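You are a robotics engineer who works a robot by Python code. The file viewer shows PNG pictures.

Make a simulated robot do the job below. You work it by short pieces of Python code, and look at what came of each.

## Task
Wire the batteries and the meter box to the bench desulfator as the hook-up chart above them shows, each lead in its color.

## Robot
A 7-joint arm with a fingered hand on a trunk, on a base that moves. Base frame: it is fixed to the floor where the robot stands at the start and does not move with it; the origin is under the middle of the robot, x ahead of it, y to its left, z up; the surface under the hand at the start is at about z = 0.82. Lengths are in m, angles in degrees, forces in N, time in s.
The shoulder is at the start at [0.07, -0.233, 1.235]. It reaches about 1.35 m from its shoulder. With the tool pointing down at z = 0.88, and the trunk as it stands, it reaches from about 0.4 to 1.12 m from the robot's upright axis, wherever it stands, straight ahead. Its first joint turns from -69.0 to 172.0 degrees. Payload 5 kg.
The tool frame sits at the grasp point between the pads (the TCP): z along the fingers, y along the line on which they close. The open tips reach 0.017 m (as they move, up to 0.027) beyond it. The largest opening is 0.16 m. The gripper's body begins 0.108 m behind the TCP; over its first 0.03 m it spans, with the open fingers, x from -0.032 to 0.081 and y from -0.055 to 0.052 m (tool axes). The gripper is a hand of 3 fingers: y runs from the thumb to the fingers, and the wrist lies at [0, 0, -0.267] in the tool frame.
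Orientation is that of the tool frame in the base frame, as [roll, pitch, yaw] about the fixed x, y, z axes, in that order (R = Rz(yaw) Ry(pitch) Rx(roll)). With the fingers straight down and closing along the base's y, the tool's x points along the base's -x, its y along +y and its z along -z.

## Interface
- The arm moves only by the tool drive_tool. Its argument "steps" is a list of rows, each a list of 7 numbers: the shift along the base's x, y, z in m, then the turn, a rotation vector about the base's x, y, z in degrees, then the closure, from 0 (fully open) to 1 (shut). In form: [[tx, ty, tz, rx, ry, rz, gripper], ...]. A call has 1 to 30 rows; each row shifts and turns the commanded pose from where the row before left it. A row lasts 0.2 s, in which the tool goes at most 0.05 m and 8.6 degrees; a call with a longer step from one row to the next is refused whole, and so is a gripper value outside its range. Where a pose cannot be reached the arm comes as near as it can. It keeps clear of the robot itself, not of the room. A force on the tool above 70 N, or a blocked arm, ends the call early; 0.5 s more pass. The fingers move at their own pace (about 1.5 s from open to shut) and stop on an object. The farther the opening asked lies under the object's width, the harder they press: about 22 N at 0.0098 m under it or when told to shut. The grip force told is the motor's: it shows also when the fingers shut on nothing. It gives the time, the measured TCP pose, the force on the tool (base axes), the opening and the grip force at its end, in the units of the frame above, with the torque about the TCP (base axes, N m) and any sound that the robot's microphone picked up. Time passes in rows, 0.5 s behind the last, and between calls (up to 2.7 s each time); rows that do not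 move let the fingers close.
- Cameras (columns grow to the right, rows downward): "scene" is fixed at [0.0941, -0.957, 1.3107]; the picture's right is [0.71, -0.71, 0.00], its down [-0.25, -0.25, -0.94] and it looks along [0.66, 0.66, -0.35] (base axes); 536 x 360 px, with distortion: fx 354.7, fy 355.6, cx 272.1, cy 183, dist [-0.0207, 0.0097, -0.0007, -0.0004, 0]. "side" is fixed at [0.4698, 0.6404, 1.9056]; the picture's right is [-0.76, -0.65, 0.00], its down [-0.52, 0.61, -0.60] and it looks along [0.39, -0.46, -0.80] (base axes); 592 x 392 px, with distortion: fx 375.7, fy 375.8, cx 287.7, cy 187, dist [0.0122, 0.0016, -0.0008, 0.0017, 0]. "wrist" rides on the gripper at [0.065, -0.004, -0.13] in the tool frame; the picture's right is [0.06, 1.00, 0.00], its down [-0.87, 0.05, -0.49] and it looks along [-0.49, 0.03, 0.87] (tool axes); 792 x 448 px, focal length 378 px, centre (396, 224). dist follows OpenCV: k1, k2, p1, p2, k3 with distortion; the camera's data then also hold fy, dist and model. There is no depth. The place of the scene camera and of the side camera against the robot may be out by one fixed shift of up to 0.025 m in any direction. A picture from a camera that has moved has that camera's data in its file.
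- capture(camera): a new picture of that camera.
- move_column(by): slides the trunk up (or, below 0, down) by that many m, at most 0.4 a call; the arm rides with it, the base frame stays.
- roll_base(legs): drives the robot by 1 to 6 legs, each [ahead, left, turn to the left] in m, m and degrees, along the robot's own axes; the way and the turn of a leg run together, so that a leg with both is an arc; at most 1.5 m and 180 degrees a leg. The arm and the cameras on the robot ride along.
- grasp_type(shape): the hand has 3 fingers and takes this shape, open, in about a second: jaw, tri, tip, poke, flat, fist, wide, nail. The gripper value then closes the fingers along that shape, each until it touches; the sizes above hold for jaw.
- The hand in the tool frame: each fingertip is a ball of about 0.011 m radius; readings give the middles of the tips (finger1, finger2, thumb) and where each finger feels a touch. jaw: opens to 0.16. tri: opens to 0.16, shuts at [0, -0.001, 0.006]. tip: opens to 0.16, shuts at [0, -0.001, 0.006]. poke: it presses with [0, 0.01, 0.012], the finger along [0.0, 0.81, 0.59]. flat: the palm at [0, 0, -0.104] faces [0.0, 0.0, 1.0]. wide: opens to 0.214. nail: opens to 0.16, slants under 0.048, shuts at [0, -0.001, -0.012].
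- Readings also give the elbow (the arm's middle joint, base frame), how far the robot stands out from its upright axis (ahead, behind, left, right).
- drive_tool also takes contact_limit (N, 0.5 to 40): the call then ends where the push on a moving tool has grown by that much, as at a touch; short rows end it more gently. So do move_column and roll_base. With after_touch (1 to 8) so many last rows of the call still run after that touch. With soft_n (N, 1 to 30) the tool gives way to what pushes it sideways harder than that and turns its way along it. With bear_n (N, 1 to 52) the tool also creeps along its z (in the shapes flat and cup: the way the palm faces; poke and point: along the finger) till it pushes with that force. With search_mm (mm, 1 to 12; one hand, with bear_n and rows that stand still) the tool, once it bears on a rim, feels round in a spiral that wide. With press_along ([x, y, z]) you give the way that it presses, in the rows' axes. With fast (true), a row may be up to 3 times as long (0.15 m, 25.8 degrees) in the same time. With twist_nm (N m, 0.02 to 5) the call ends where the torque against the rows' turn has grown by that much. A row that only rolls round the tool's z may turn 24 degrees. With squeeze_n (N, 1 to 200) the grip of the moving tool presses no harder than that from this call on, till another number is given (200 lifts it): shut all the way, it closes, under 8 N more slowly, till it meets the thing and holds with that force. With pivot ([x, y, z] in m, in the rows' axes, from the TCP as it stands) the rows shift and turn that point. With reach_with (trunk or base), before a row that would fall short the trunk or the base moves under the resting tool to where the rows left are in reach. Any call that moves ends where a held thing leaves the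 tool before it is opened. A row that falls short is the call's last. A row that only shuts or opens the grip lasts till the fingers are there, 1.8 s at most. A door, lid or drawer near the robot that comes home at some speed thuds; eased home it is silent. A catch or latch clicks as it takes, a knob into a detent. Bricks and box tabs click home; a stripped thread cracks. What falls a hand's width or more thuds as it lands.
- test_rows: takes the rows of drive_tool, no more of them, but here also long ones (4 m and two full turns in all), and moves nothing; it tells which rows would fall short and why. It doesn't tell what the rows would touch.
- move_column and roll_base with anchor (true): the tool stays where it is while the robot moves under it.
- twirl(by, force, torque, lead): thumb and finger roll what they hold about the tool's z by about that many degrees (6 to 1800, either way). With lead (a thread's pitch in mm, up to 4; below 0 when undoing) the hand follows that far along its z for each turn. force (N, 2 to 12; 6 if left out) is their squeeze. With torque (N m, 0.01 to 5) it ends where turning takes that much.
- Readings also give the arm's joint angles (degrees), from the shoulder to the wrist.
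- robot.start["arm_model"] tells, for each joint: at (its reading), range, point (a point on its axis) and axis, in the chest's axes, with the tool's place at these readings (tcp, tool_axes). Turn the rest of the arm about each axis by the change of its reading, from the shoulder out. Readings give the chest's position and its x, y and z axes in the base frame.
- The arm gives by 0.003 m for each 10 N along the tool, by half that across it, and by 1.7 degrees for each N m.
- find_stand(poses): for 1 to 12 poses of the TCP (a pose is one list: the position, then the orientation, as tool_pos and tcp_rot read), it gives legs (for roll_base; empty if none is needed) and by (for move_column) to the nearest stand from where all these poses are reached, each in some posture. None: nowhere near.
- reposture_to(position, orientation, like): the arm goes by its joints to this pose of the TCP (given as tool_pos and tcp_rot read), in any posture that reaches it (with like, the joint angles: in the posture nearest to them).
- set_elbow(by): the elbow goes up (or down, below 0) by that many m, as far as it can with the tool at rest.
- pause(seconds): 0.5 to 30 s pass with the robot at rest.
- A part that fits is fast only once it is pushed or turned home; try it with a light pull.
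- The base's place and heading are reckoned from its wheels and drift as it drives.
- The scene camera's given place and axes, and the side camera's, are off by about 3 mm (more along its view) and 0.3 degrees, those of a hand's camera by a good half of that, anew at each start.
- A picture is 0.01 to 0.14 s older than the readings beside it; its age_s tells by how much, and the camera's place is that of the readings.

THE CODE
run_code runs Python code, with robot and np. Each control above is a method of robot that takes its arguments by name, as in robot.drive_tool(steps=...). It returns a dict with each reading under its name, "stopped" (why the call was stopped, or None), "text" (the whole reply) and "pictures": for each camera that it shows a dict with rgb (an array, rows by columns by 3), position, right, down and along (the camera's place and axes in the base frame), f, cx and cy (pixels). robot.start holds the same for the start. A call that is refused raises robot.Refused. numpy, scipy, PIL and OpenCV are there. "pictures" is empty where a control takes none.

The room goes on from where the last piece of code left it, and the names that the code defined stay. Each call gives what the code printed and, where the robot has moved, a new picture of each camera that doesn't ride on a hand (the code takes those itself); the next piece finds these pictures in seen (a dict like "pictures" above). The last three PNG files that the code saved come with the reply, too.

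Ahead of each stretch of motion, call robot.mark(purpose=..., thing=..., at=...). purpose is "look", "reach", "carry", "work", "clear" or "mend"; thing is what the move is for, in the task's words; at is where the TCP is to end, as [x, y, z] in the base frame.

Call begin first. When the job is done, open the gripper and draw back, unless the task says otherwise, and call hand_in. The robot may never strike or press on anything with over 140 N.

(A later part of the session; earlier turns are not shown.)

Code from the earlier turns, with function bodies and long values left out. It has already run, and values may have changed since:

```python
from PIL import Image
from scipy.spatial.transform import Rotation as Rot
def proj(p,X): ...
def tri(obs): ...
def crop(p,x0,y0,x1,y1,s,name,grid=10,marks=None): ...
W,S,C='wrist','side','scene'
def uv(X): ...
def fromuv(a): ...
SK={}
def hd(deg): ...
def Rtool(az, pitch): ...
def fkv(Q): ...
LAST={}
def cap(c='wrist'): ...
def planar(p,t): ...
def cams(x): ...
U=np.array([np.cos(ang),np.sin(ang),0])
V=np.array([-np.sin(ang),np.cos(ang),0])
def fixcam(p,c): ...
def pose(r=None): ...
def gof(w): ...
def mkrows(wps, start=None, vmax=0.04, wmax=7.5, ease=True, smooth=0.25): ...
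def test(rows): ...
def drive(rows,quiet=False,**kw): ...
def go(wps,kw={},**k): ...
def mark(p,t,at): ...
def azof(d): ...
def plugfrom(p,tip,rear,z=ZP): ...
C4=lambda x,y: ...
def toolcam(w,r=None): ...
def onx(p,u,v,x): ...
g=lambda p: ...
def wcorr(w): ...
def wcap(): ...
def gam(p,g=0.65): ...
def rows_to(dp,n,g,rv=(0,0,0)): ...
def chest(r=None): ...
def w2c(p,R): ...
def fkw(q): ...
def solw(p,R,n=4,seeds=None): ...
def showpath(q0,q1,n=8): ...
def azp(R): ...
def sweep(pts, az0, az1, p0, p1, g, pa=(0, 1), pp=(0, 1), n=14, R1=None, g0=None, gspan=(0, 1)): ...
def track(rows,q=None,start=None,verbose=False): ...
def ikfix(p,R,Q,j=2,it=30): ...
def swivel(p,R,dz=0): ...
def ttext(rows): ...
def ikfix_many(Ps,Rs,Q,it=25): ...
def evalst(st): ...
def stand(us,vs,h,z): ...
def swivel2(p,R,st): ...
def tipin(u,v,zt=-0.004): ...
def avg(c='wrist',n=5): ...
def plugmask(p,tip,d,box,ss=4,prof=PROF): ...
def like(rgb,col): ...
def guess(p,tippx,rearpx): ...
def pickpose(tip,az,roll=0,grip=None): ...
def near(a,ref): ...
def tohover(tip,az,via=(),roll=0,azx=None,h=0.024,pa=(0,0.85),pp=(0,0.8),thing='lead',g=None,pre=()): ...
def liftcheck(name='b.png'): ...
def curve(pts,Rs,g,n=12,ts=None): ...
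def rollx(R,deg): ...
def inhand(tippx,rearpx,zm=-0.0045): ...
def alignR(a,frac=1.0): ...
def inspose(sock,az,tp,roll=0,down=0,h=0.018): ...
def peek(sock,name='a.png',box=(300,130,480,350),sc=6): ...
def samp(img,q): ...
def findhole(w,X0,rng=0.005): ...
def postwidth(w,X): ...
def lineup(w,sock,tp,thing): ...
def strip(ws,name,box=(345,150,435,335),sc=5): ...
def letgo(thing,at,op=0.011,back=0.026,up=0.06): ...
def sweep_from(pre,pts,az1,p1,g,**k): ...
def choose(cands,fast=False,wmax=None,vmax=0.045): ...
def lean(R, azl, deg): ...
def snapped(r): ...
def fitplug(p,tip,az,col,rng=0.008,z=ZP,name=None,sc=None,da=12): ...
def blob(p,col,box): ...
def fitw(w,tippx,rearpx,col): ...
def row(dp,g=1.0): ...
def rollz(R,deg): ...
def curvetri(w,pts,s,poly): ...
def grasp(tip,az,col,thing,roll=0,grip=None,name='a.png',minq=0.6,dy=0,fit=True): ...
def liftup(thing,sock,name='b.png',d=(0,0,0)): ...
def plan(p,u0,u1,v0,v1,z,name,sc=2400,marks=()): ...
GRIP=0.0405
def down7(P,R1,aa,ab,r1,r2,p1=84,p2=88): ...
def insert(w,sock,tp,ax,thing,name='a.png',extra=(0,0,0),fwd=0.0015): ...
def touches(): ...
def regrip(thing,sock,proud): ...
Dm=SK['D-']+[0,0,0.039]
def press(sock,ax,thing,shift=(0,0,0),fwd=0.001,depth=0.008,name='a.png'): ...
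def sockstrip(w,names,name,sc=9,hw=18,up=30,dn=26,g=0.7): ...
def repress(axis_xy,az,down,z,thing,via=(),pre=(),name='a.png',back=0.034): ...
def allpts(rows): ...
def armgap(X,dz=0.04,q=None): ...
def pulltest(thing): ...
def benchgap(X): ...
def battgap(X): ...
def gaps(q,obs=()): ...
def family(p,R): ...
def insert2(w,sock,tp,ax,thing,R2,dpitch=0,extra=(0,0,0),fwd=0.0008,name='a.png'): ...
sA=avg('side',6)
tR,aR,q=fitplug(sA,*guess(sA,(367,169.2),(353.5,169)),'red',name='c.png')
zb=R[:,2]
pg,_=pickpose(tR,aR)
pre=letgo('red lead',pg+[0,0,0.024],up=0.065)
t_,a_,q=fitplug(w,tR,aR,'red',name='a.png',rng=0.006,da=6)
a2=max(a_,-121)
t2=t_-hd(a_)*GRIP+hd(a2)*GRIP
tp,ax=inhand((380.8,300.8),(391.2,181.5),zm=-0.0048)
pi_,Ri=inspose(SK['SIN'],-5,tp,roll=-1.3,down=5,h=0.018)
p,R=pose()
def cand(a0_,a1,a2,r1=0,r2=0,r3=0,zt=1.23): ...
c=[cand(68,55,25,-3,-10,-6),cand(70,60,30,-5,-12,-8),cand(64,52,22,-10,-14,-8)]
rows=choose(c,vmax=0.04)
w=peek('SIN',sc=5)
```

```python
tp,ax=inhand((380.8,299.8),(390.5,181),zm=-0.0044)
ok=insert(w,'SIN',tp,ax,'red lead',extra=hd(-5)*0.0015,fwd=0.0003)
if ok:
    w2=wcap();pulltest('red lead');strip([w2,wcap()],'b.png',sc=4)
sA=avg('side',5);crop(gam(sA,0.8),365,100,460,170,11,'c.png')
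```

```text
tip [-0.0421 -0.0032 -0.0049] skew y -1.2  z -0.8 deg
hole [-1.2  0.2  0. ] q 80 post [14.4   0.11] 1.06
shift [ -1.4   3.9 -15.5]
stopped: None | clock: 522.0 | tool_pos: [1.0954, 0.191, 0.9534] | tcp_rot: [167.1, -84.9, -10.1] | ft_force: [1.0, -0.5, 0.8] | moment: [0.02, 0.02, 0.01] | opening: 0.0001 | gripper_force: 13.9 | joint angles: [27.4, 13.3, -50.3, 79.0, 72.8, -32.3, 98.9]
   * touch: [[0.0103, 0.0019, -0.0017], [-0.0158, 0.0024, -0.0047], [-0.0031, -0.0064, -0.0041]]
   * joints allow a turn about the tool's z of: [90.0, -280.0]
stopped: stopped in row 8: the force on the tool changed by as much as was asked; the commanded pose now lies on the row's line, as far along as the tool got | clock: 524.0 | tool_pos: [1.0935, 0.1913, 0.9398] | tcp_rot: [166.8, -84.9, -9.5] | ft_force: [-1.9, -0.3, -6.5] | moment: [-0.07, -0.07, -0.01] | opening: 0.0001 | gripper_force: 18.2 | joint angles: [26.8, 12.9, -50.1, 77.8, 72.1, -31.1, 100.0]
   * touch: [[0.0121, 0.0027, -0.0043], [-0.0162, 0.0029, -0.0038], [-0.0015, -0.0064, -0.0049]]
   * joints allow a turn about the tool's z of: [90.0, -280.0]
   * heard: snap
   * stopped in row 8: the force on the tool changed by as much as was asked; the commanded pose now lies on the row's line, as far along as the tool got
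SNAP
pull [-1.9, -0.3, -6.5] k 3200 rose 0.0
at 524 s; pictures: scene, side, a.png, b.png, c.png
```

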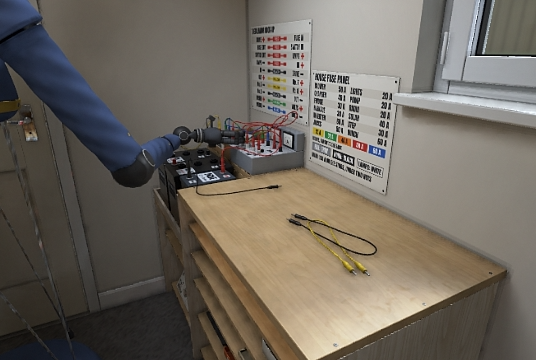

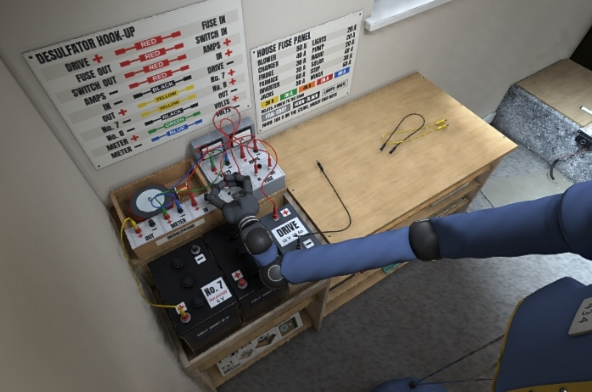

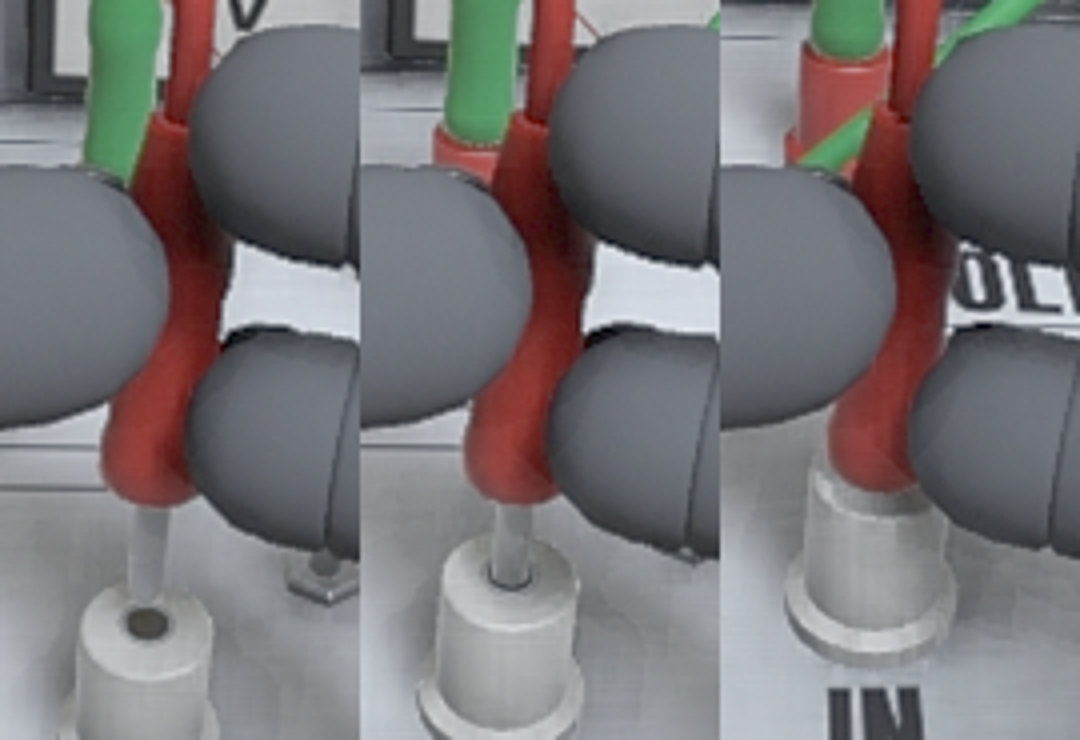

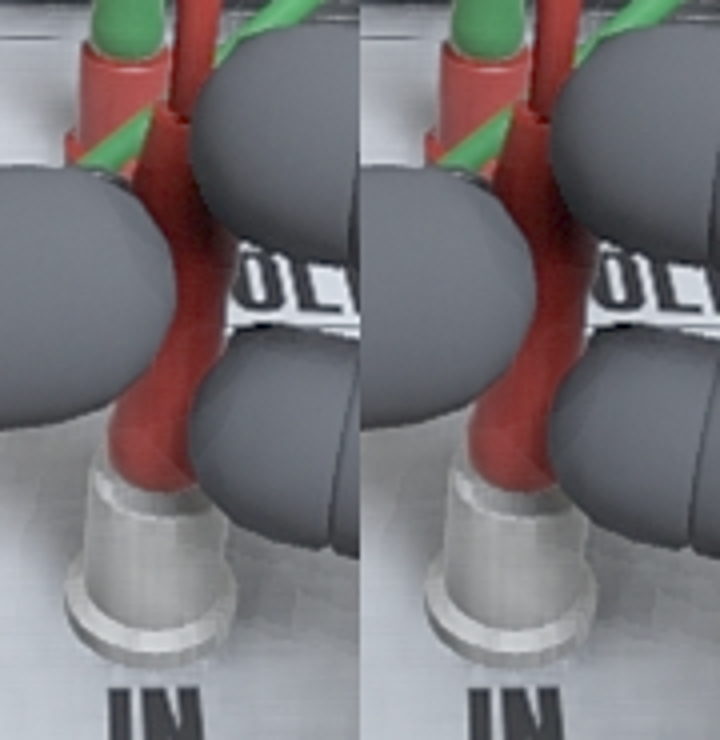

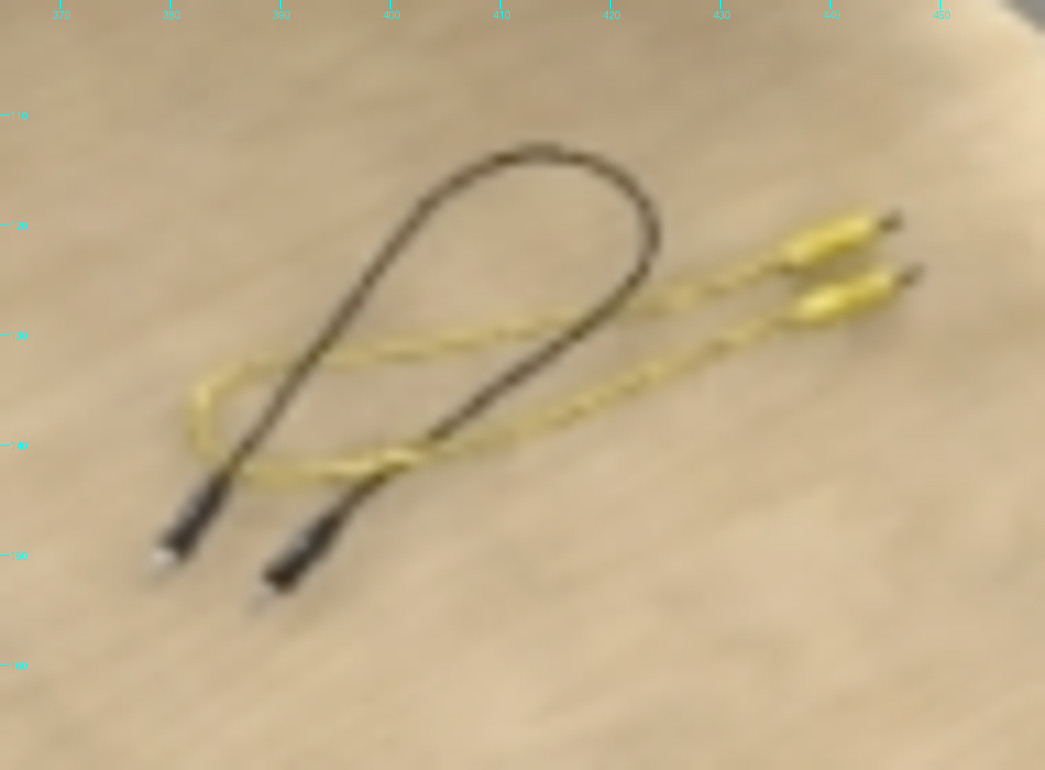

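```python
tK,aK,q=fitplug(sA,*guess(sA,(378.4,151.3),(385,142.6)),'black',name='c.png');print(uv(tK),aK,q)
tK2,aK2,q=fitplug(sA,*guess(sA,(387.4,154.6),(395.5,145.8)),'black');print(uv(tK2),aK2,q)
mark('work','red lead',pose()[0])
r=drive(rows_to([0,0,-0.0075],3,1.0));w2=wcap();r=drive(rows_to([0,0,max(r['ft_force'][2],0)/3300],1,1.0),quiet=True);print(r['ft_force'])
ROLL=-4.5;OPEN=0.018
pg,_=pickpose(tK,aK,ROLL)
pre=letgo('red lead',pg+[0,0,0.024],up=0.075)
c=[tohover(tK,aK,via=[fromuv([0.89,0.30,1.07]),fromuv([0.88,0.0,1.0])],azx=315,roll=ROLL,pre=pre,pa=pa,pp=pp)[0] for pa,pp in [((0,0.88),(0.0,0.45)),((0,0.88),(0.05,0.55)),((0,0.88),(0.0,0.36))]]
rows=choose(c,fast=True,vmax=0.045);r=drive(rows,fast=True)
w=wcap();strip([w2],'c.png',sc=4);crop(gam(w,0.8),280,90,520,330,4,'a.png',marks=proj(w,[tK,tK-hd(aK)*0.055]));Image.fromarray(gam(w,0.8)['rgb']).save('b.png')
```

```text
[ 0.8806 -0.0699  0.828 ] 114.56026691939384 0.82
[ 0.8515 -0.0878  0.828 ] 107.51388394919803 0.75
stopped: None | clock: 524.8 | tool_pos: [1.0936, 0.1911, 0.9397] | tcp_rot: [169.7, -85.4, -12.7] | ft_force: [-2.0, 1.0, 9.6] | moment: [0.01, 0.0, -0.02] | opening: 0.0001 | gripper_force: 18.0 | joint angles: [26.8, 12.7, -49.9, 77.2, 71.8, -30.5, 100.7]
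   * touch: [[0.0117, 0.0016, -0.0042], [-0.0151, 0.003, -0.0043], [-0.0013, -0.0056, -0.0053]]
   * joints allow a turn about the tool's z of: [90.0, -280.0]
[-2.7, 1.0, 3.0]
0 29 [  85.   72. -117.   80.  -62.    5.  -78.] 4.6 0.0 every row is in reach
1 29 [  85.   72. -117.   80.  -62.    5.  -78.] 4.9 0.0 every row is in reach
2 30 [  85.   72. -117.   80.  -62.    5.  -78.] 3.3 0.0 every row is in reach
-> take 1
stopped: None | clock: 533.5 | tool_pos: [0.8207, -0.3778, 0.8447] | tcp_rot: [175.3, 0.0, -83.2] | ft_force: [-0.2, -0.2, -0.6] | moment: [-0.01, 0.03, -0.04] | opening: 0.0181 | gripper_force: 0.0 | joint angles: [88.9, 71.7, -122.4, 81.8, -61.2, 4.9, -76.9]
   * joints allow a turn about the tool's z of: [250.0, -100.0]
at 533 s; pictures: scene, side, c.png, a.png, b.png
```

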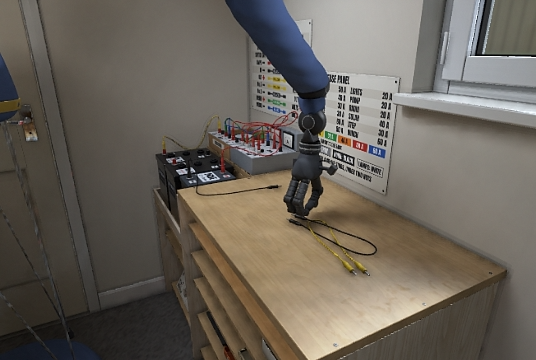

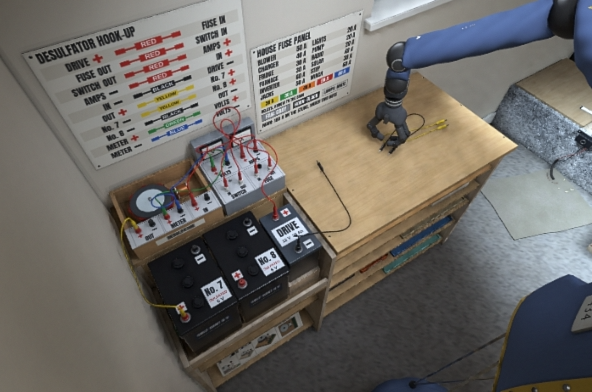

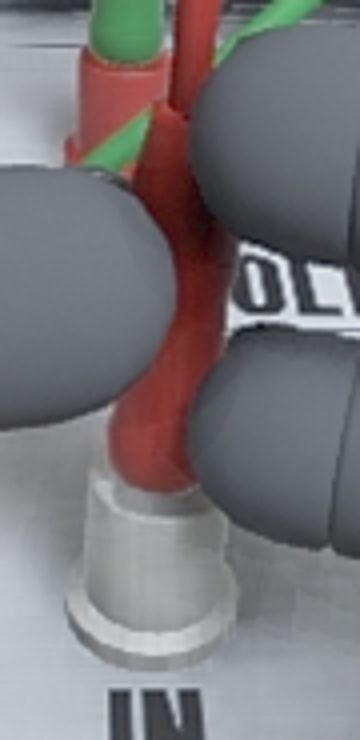

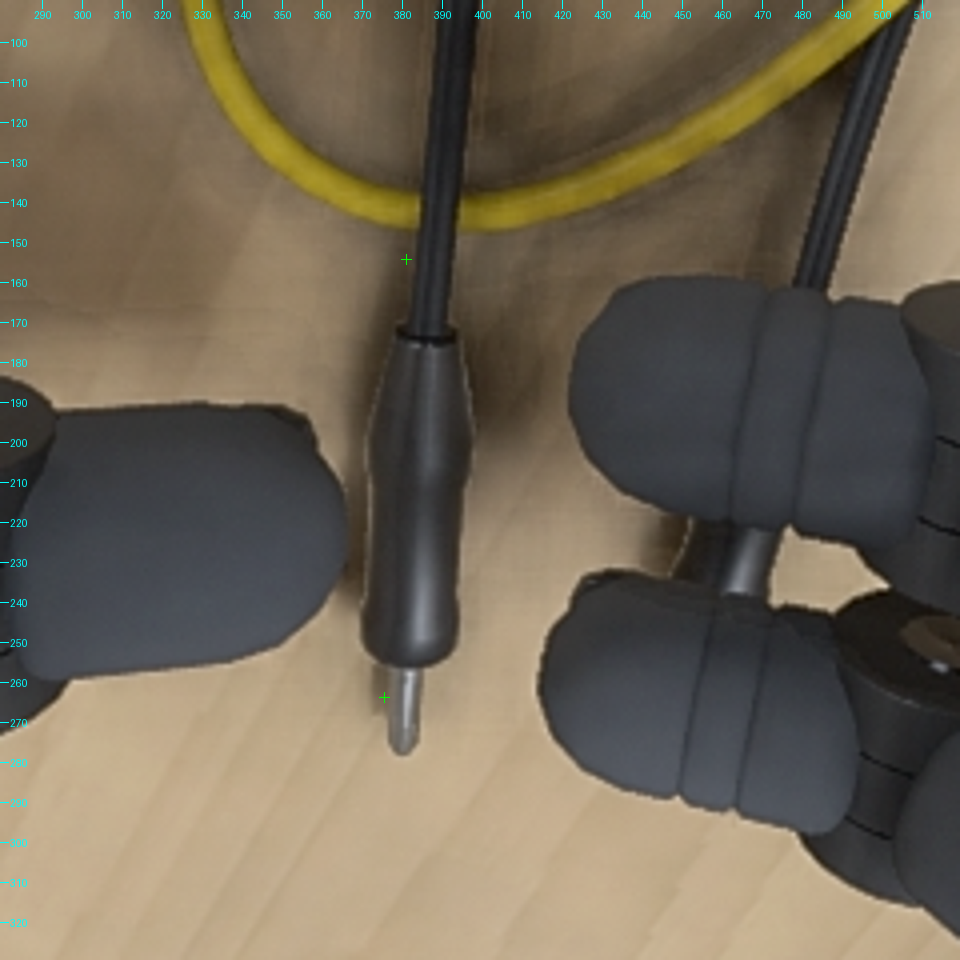

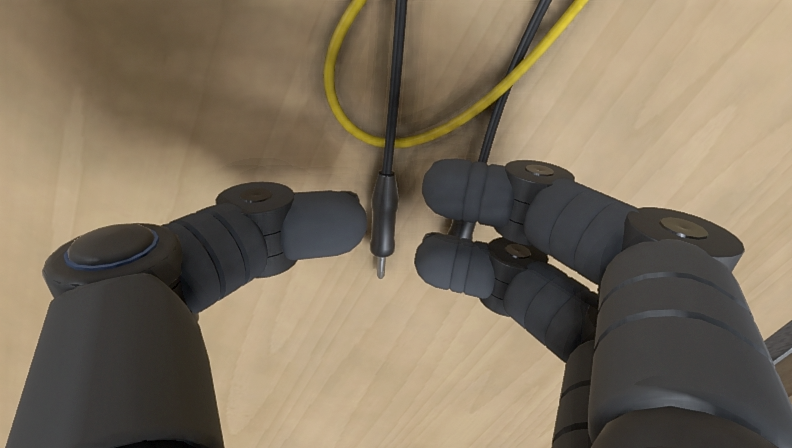

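```python
w=wcap();t_,a_=fitw(w,(380,278.2),(386.3,172),'black')
grasp(t_,a_,'black','black lead',roll=ROLL,fit=False)
w=liftup('black lead','8-')
```

```text
black [ 0.8772 -0.0678  0.828 ] 113.9 0.72
stopped: None | clock: 537.1 | tool_pos: [0.8219, -0.3737, 0.8213] | tcp_rot: [175.2, 0.1, -83.8] | ft_force: [0.9, -0.3, 4.1] | moment: [0.05, 0.1, 0.02] | opening: 0.0023 | gripper_force: 4.7 | joint angles: [86.2, 70.3, -122.1, 80.3, -59.0, 5.2, -75.9]
   * mean force: [0.37, 0.01, 2.28]
   * touch: [[0.0099, 0.0031, -0.0032], [-0.0143, 0.0166, -0.0068], [-0.0032, -0.005, -0.0063]]
   * joints allow a turn about the tool's z of: [250.0, -100.0]
stopped: None | clock: 538.3 | tool_pos: [0.8212, -0.3725, 0.8438] | tcp_rot: [175.5, 0.0, -83.7] | ft_force: [-0.3, 0.4, -0.2] | moment: [0.02, 0.01, 0.02] | opening: 0.0002 | gripper_force: 12.3 | joint angles: [88.1, 71.8, -121.3, 82.2, -61.4, 4.4, -75.9]
   * touch: [[0.0082, 0.003, -0.0034], [-0.0129, 0.0025, -0.0056], [-0.003, -0.0045, -0.0056]]
   * joints allow a turn about the tool's z of: [250.0, -100.0]
at 538 s; pictures: scene, side, b.png
```

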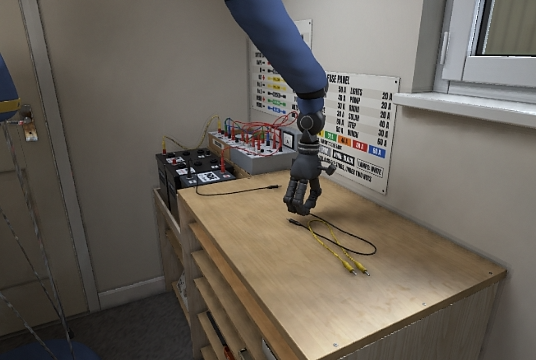

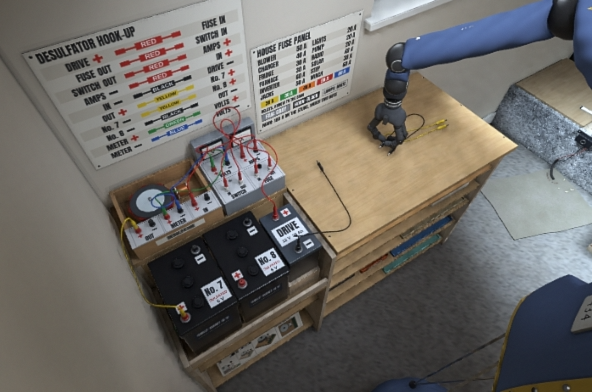

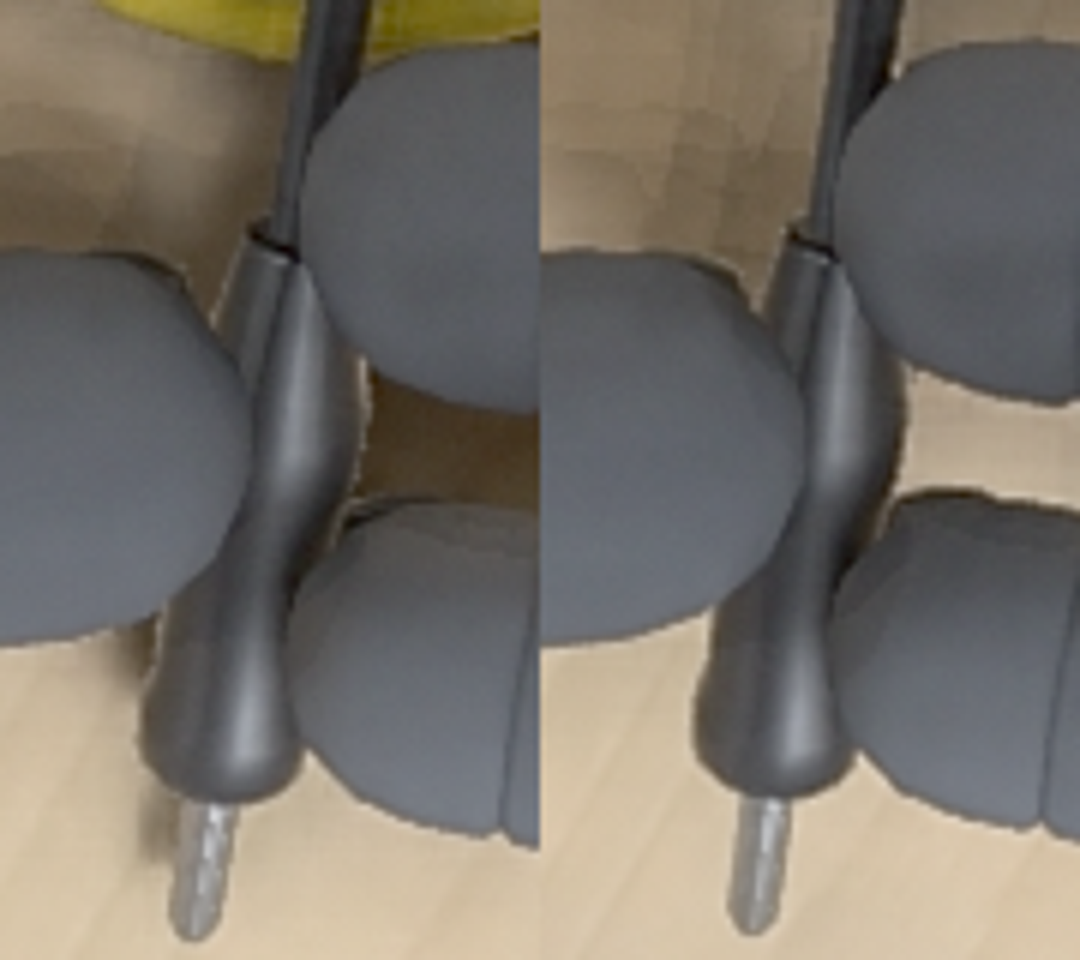

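```python
tp,ax=inhand((380.2,305.5),(392.5,189),zm=-0.0045)
p,R=pose()
AP=fromuv([0.98,-0.36,1.345])
def cand(l1,l2,az_):
    return curve([p,fromuv([0.94,-0.22,0.98]),fromuv([0.985,-0.35,1.14]),AP],[R,Rtool(245,0),lean(Rtool(175,0),-20,l1),lean(Rtool(110,0),-10,l2),Rtool(az_,60)],1.0,n=28,ts=[0,0.2,0.45,0.7,1])
c=[cand(18,40,50),cand(22,48,42),cand(15,35,55)]
rows=choose(c,fast=True,vmax=0.028);mark('carry','black lead',AP);r=drive(rows,fast=True)
sA=fixcam(cap('side'),S);cA=fixcam(cap('scene'),C)
crop(gam(sA,0.8),340,60,490,180,7,'a.png')
crop(gam(cA,0.7),270,150,430,300,7,'b.png')
```

```text
tip [-0.0451 -0.0033 -0.0051] skew y -2.2  z -1.0 deg
0 24 [ 85. 101. -74.  65. -61.  45. 136.] 16.1 0.0 every row is in reach
1 25 [ 97. 105. -83.  73. -56.  35. 146.] 16.3 0.0 every row is in reach
2 24 [ 72.  98. -63.  58. -68.  51. 127.] 9.0 0.0 every row is in reach
-> take 0
stopped: None | clock: 544.2 | tool_pos: [0.8238, -0.6436, 1.346] | tcp_rot: [-178.7, -60.2, 31.3] | ft_force: [-0.1, -1.0, -0.2] | moment: [0.0, 0.02, -0.01] | opening: 0.0 | gripper_force: 11.8 | joint angles: [112.2, 99.7, -89.5, 62.0, -74.3, 37.3, 129.0]
   * touch: [[0.0094, 0.0025, -0.0023], [-0.014, 0.0035, -0.0063], [-0.004, -0.0047, -0.0054]]
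   * joints allow a turn about the tool's z of: [40.0, -360.0]
at 546 s; pictures: scene, side, a.png, b.png
```

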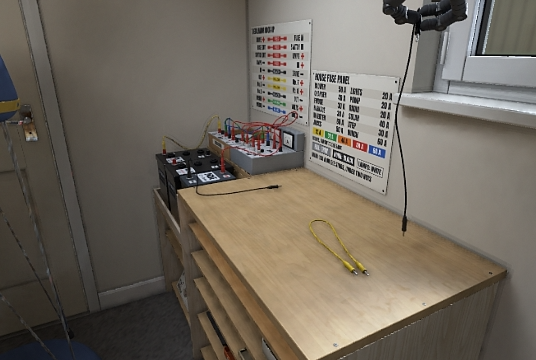

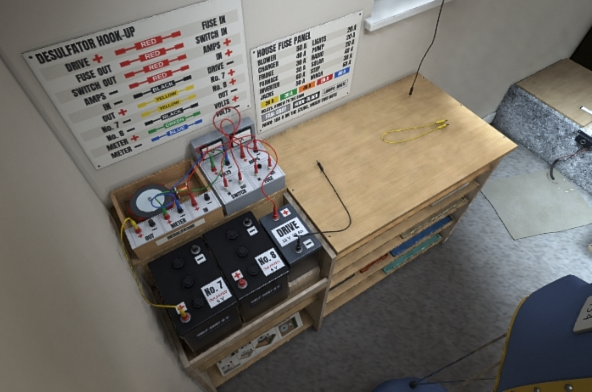

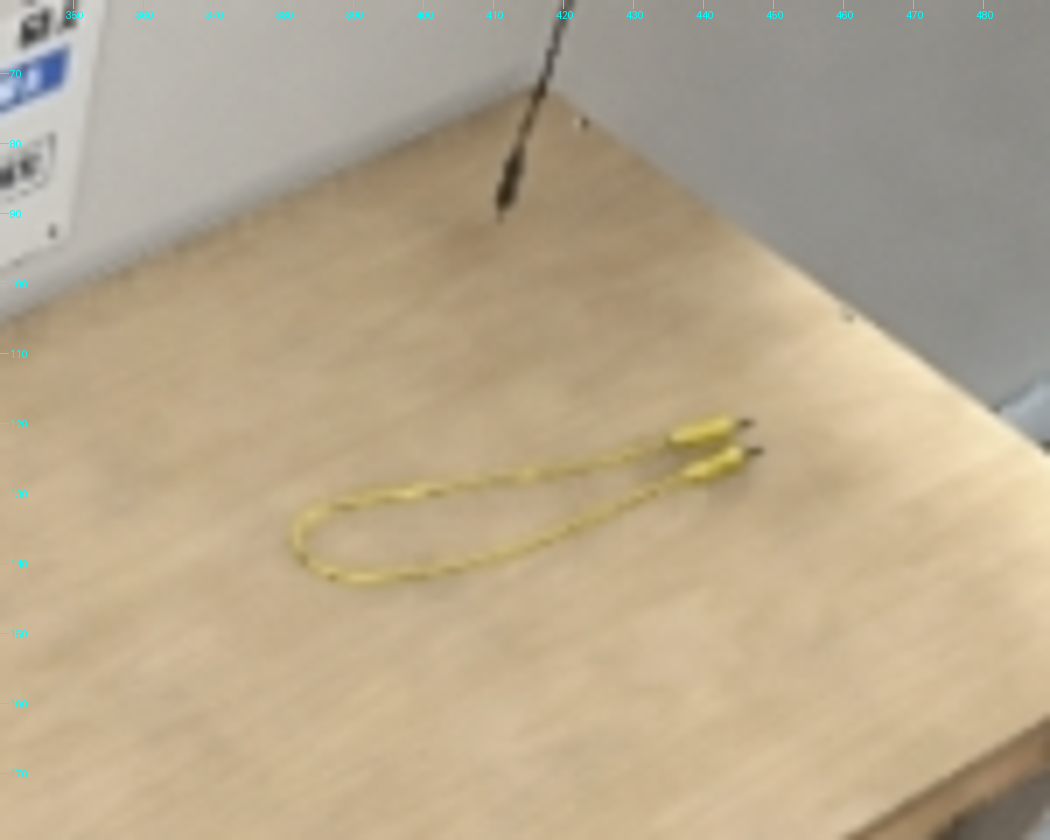

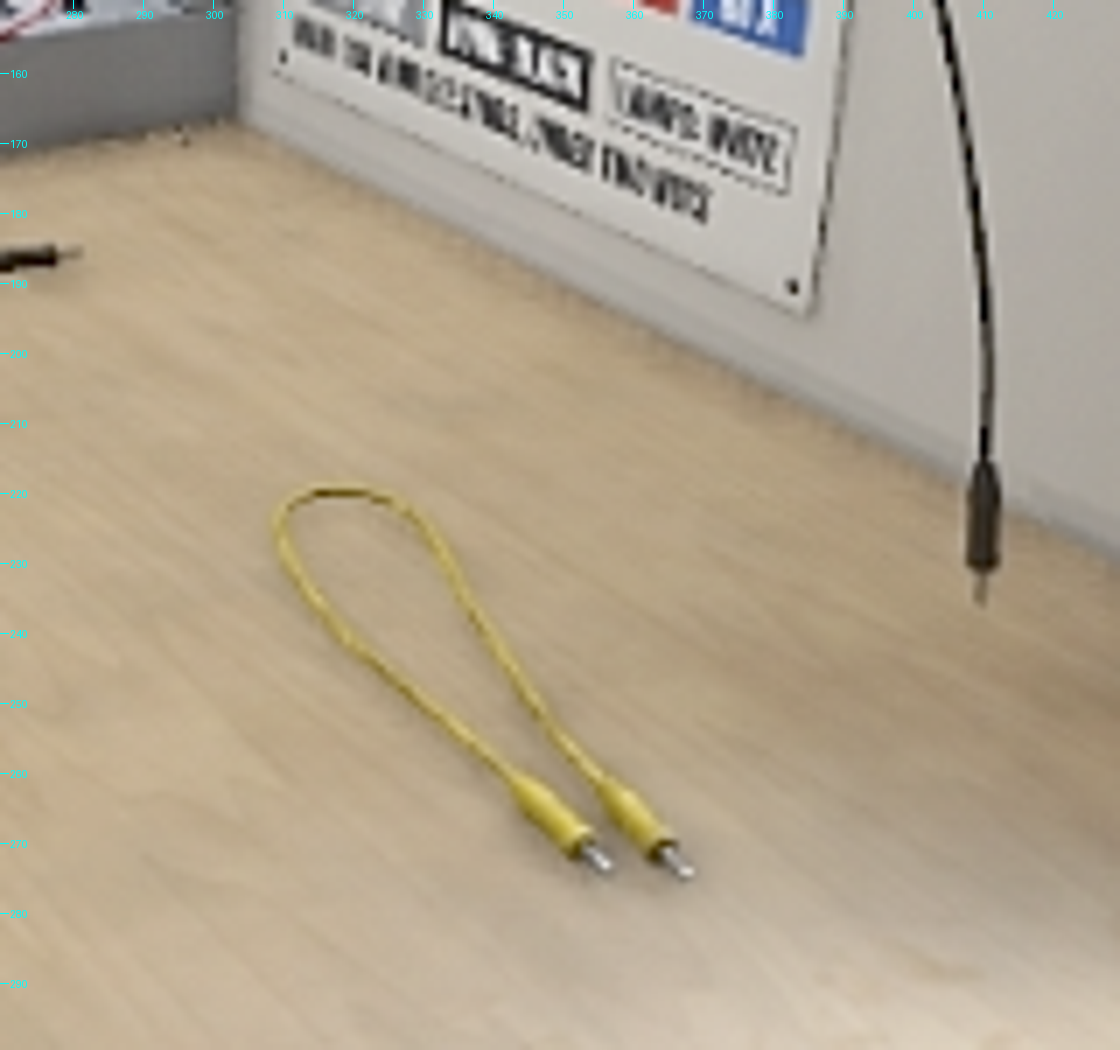

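```python
for az in (-5,0,6):
    for dn in (6,9):
        Rr=Rtool(az,90-dn);pp_=SK['8-']+[0,0,0.022]+hd(az)*0.005
        f=family(pp_,Rr)
        for q in (f[0],f[-1]): print(az,dn,np.round(q),gaps(q,[Dm,SK['D+']+[0,0,0.04]]))
p,R=pose();AP=fromuv([0.845,0.035,1.335]);R1=rollz(Rtool(56,70),-9)
rows=rows_to(AP-p,14,1.0,Rot.from_matrix(R1@R.T).as_rotvec(degrees=True))
print(track(rows),ttext(rows)[:100])
```

```text
-5 6 [  9.  -1. -29.  83.  60. -10.  90.] (np.float64(0.194), np.float64(0.056), [np.float64(0.114), np.float64(0.206)], array([0.5192, 0.5344, 0.8906]))
-5 6 [ 12.   4. -37.  82.  66. -15.  94.] (np.float64(0.194), np.float64(0.056), [np.float64(0.114), np.float64(0.206)], array([0.52  , 0.5326, 0.8819]))
-5 9 [  9.  -1. -29.  85.  60. -14.  89.] (np.float64(0.198), np.float64(0.067), [np.float64(0.115), np.float64(0.205)], array([0.5212, 0.5347, 0.9028]))
-5 9 [ 10.   1. -32.  84.  63. -16.  90.] (np.float64(0.198), np.float64(0.067), [np.float64(0.115), np.float64(0.205)], array([0.5214, 0.5341, 0.8995]))
0 6 [  8.   3. -31.  86.  57. -13.  93.] (np.float64(0.177), np.float64(0.056), [np.float64(0.097), np.float64(0.198)], array([0.5183, 0.5026, 0.8856]))
0 6 [ 11.   8. -39.  85.  63. -17.  96.] (np.float64(0.177), np.float64(0.056), [np.float64(0.097), np.float64(0.198)], array([0.5195, 0.5004, 0.8785]))
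0 9 [  8.   4. -31.  87.  57. -17.  91.] (np.float64(0.182), np.float64(0.067), [np.float64(0.098), np.float64(0.197)], array([0.5204, 0.5028, 0.8976]))
0 9 [ 12.   9. -40.  86.  64. -22.  96.] (np.float64(0.182), np.float64(0.067), [np.float64(0.098), np.float64(0.197)], array([0.522 , 0.4998, 0.8892]))
6 6 [  8.   9. -35.  89.  53. -16.  97.] (np.float64(0.155), np.float64(0.056), [np.float64(0.077), np.float64(0.188)], array([0.5213, 0.4636, 0.8807]))
6 6 [ 13.  15. -47.  87.  62. -22. 103.] (np.float64(0.153), np.float64(0.056), [np.float64(0.077), np.float64(0.188)], array([0.5243, 0.4588, 0.8709]))
6 9 [  8.   9. -35.  90.  54. -20.  96.] (np.float64(0.162), np.float64(0.067), [np.float64(0.079), np.float64(0.187)], array([0.5235, 0.4635, 0.8925]))
6 9 [ 15.  17. -49.  89.  63. -28. 103.] (np.float64(0.153), np.float64(0.067), [np.float64(0.079), np.float64(0.187)], array([0.5275, 0.4574, 0.8816]))
(array([ 118.,  113., -107.,  121.,  -36.,   16.,  160.]), np.float64(11.9), np.float64(0.0)) every row is in reach
at 549 s; pictures: scene, side
```

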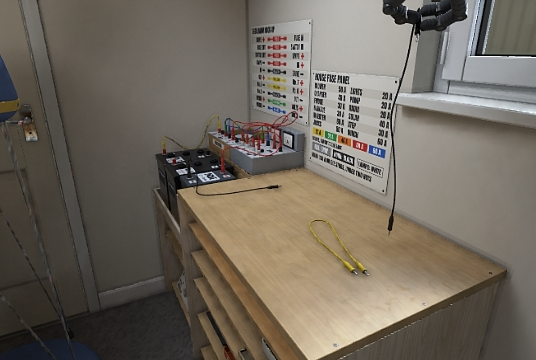

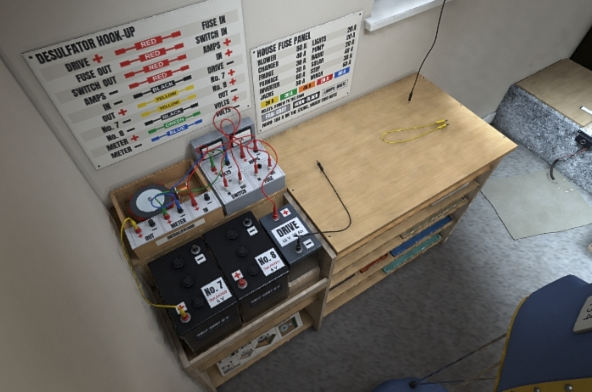

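```python
mark('carry','black lead',AP);r=drive(rows)
Xs=[]
for i in range(6):
    s1=fixcam(cap('side'),S);c1=fixcam(cap('scene'),C)
    a=proj(s1,AP+[0,0.04,-0.44]);b=proj(c1,AP+[0,0.04,-0.44])
crop(gam(s1,0.8),300,100,420,220,8,'a.png',marks=[a]);crop(gam(c1,0.8),220,140,320,220,9,'b.png',marks=[b])
w=wcap();Image.fromarray(gam(w,0.8)['rgb']).save('c.png')
```

```text
stopped: None | clock: 552.3 | tool_pos: [0.8144, -0.2237, 1.3345] | tcp_rot: [156.4, -68.2, 63.2] | ft_force: [0.5, -0.2, -0.5] | moment: [0.04, 0.01, -0.01] | opening: 0.0 | gripper_force: 12.2 | joint angles: [124.2, 114.0, -109.8, 121.6, -39.5, 15.2, 159.2]
   * touch: [[0.0092, 0.0016, -0.0022], [-0.0134, 0.0038, -0.0052], [-0.004, -0.0053, -0.0046]]
   * joints allow a turn about the tool's z of: [10.0, -330.0]
at 555 s; pictures: scene, side, a.png, b.png, c.png
```

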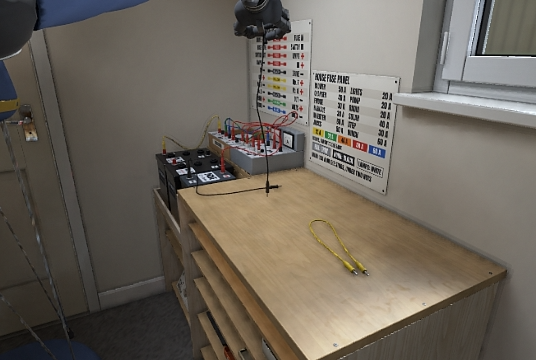

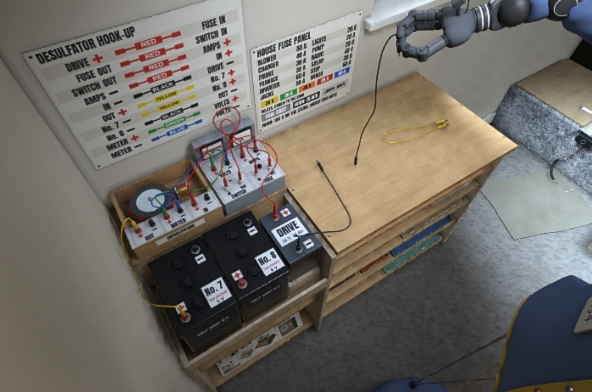

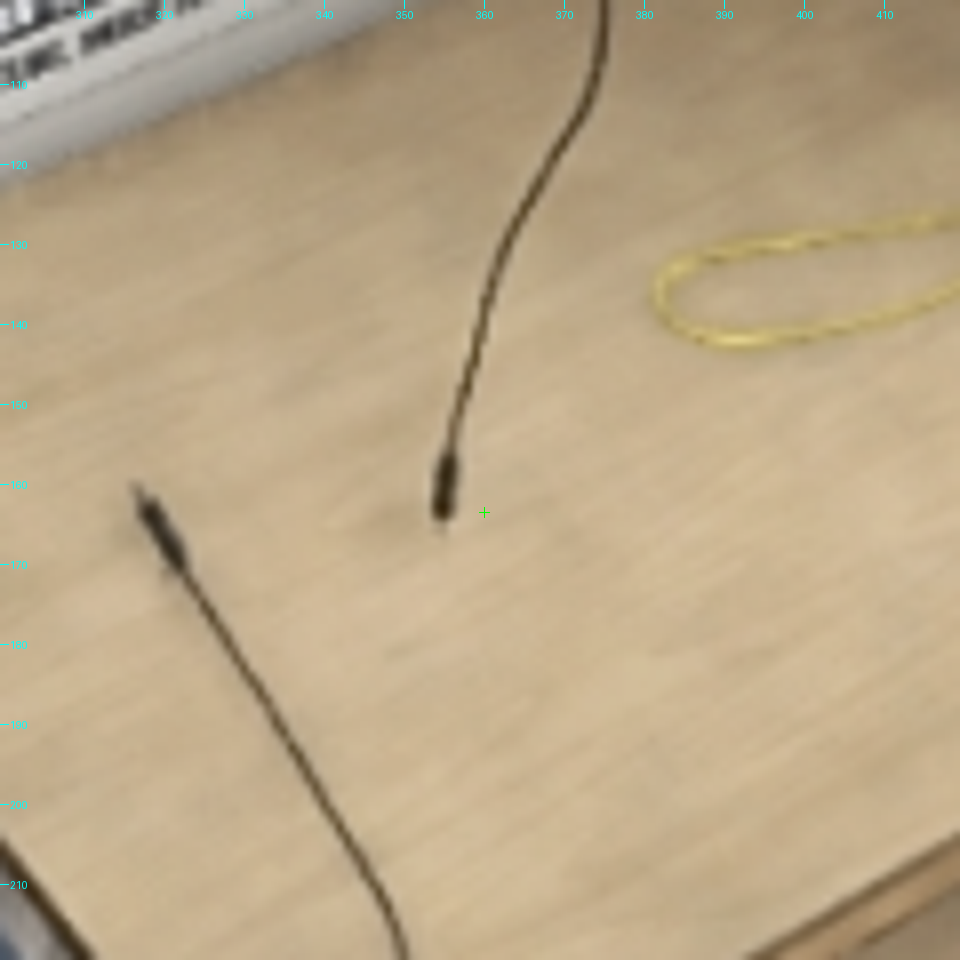

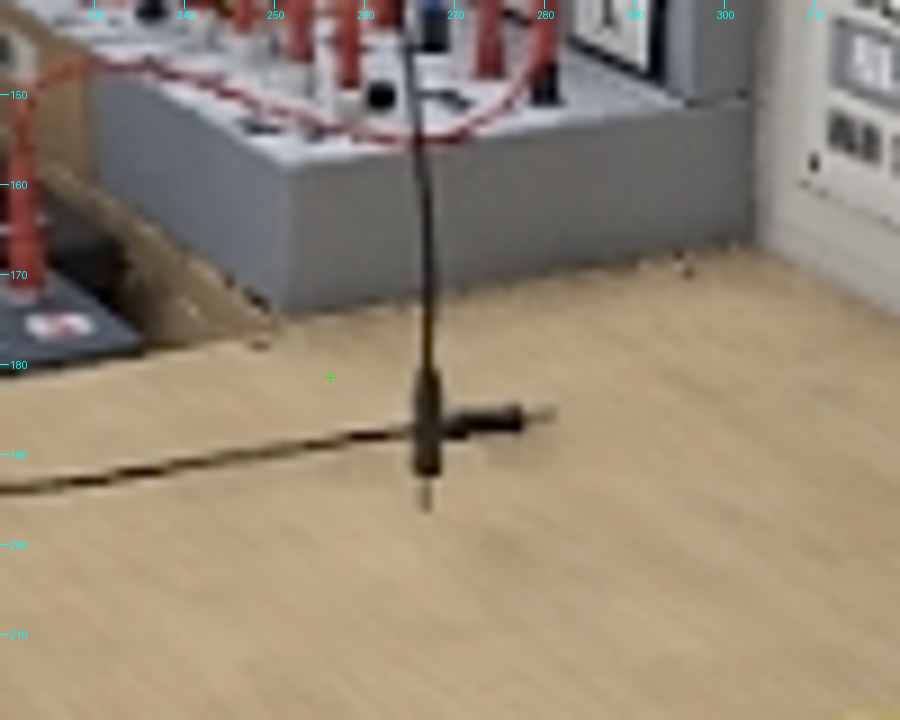

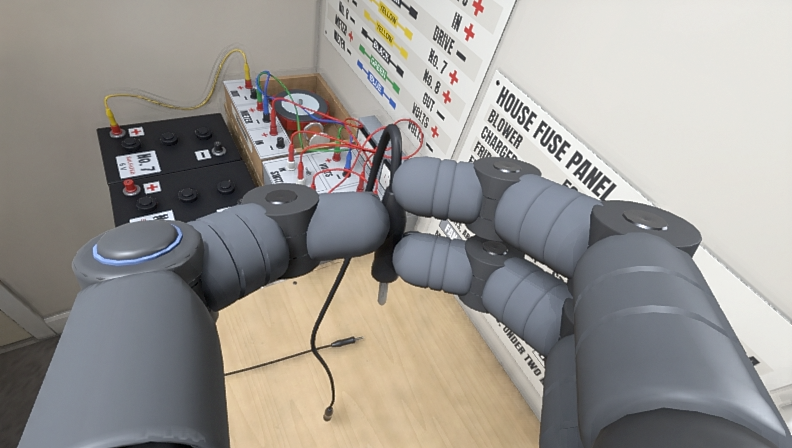

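```python
X,e=tri([(s1,354.6,166),(c1,266.7,196.3)]);print(uv(X),e)
tp,ax=inhand((381.5,305.0),(392.3,189),zm=-0.0042)
pi_,Ri=inspose(SK['8-'],0,tp,roll=-1.6,down=5,h=0.018);print(uv(Ri@ax))
p,R=pose()
P1=p+[0,0,0.8225-X[2]]+V*0.004;R1=rollz(Rtool(54,73),-9)
first=rows_to(P1-p,2,1.0,Rot.from_matrix(R1@R.T).as_rotvec(degrees=True))
def cand(a1,a2,r1,r2):
    wps=curve([P1,P1+[0,0,-0.04]+V*0.03,fromuv([0.85,0.21,1.20]),fromuv([0.855,0.41,1.08]),pi_+[0,0,0.08]-U*0.004,pi_],[R1,rollz(Rtool(a1,80),r1),rollz(Rtool(a2,84),r2),Ri,Ri],1.0,n=22,ts=[0,0.27,0.58,0.84,1])
    return first+mkrows(wps,start=(P1,R1),vmax=0.036,wmax=8.2)
for a in [(48,24,-8,-3),(52,30,-12,-6)]:
    rows=cand(*a);t=ttext(rows);print(len(rows),track(rows),t[:80])
    if t.startswith('every'): break
else: raise RuntimeError('no path')
mark('carry','black lead',pi_);r=drive(rows)
w=peek('8-',sc=5);Image.fromarray(gam(w,0.7)['rgb']).save('b.png')
print(armgap(Dm),gaps(LAST['joint angles']))
```

```text
[0.8652 0.0615 0.8412] [0.0006, 0.0006]
tip [-0.0453 -0.0028 -0.0046] skew y -1.6  z -0.7 deg
[-0.0987 -0.0001 -0.9951]
23 (array([  9.,   5., -32.,  89.,  58., -15.,  89.]), np.float64(6.8), np.float64(0.0)) every row is in reach
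stopped: None | clock: 562.1 | tool_pos: [0.9931, 0.2057, 0.9106] | tcp_rot: [163.2, -84.6, -1.1] | ft_force: [0.9, 0.6, 0.0] | moment: [-0.01, 0.03, -0.01] | opening: 0.0 | gripper_force: 11.9 | joint angles: [14.8, 13.0, -46.1, 89.4, 69.4, -23.6, 94.6]
   * touch: [[0.009, 0.0024, -0.0024], [-0.0148, 0.0032, -0.0055], [-0.0046, -0.0059, -0.0048]]
   * joints allow a turn about the tool's z of: [90.0, -270.0]
[array([0.373 , 0.0992, 0.8984]), array([0.5223, 0.4969, 0.8678]), array([0.6115, 0.501 , 0.8978])]
[np.float64(0.198), np.float64(0.127), np.float64(0.095)] (np.float64(0.182), np.float64(0.098), [], array([0.5223, 0.4969, 0.9078]))
at 562 s; pictures: scene, side, a.png, b.png
```

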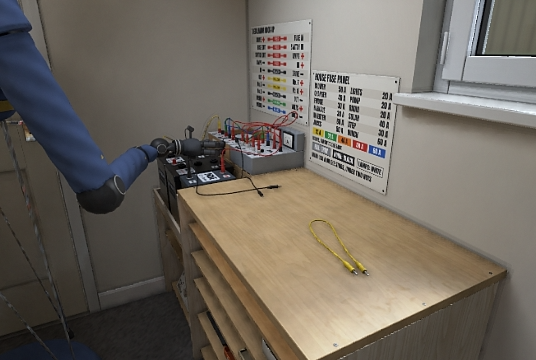

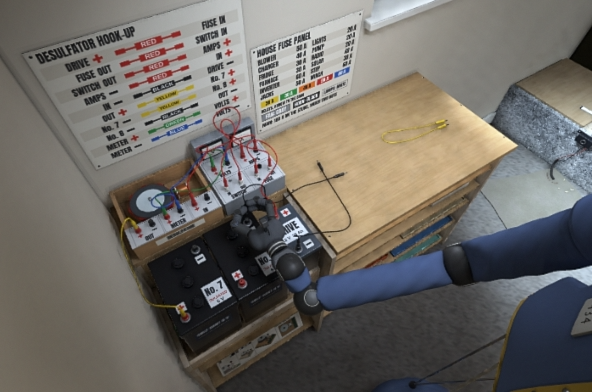

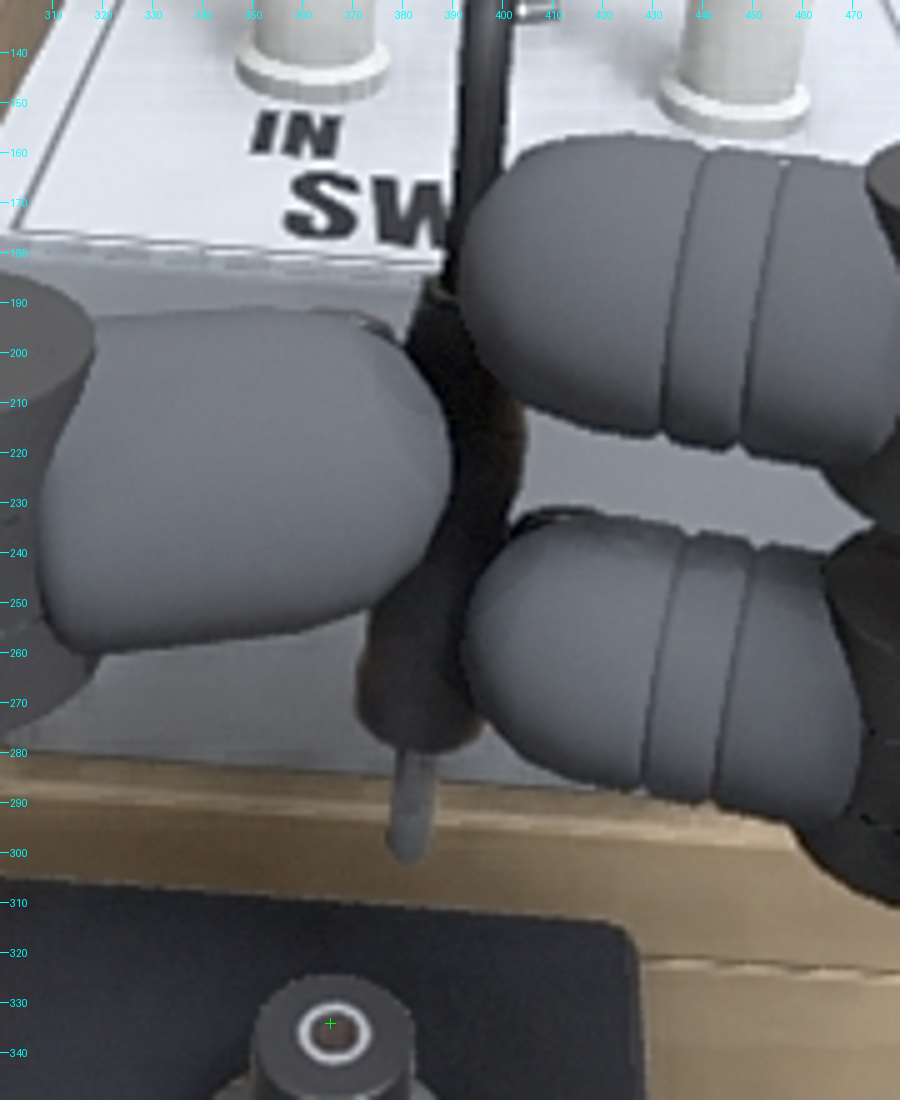

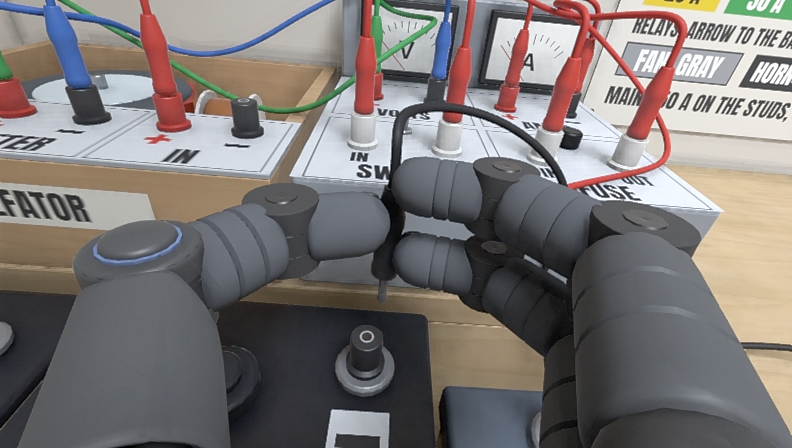

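```python
tp,ax=inhand((381.0,301.9),(391.8,188),zm=-0.004)
ok=insert(w,'8-',tp,ax,'black lead',extra=hd(0)*0.0004,fwd=0.0008)
if ok:
    w2=wcap();pulltest('black lead');strip([w2,wcap()],'b.png',sc=4)
sA=avg('side',5);crop(gam(sA,0.8),255,145,360,225,10,'c.png')
```

```text
tip [-0.0447 -0.0031 -0.0033] skew y -1.7  z 1.1 deg
hole [-1.1 -0.1  0. ] q 91 post [15.26  0.11] 0.56
shift [ -2.3   6.3 -16.4]
stopped: None | clock: 563.9 | tool_pos: [0.9892, 0.2131, 0.8863] | tcp_rot: [162.7, -84.7, -0.6] | ft_force: [-1.4, 0.7, 4.0] | moment: [-0.03, 0.05, 0.02] | opening: 0.0 | gripper_force: 13.8 | joint angles: [14.8, 12.3, -46.9, 86.3, 69.4, -22.1, 97.0]
   * touch: [[0.0088, 0.0013, -0.002], [-0.0146, 0.003, -0.0044], [-0.0056, -0.0064, -0.0039]]
   * joints allow a turn about the tool's z of: [90.0, -270.0]
stopped: stopped in row 8: the force on the tool changed by as much as was asked; the commanded pose now lies on the row's line, as far along as the tool got | clock: 566.4 | tool_pos: [0.9898, 0.2132, 0.8744] | tcp_rot: [163.7, -84.9, -1.4] | ft_force: [-2.6, -1.0, 2.8] | moment: [-0.01, 0.01, -0.04] | opening: 0.0 | gripper_force: 17.8 | joint angles: [14.3, 11.8, -46.6, 85.0, 68.7, -20.9, 98.2]
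   * touch: [[0.0098, 0.0017, -0.0032], [-0.0167, 0.0034, -0.0038], [-0.0031, -0.0041, -0.0051]]
   * joints allow a turn about the tool's z of: [90.0, -270.0]
   * heard: snap
   * stopped in row 8: the force on the tool changed by as much as was asked; the commanded pose now lies on the row's line, as far along as the tool got
SNAP
pull [-1.2, -0.9, -3.4] k 3200 rose 0.0002
at 567 s; pictures: scene, side, a.png, b.png, c.png
```

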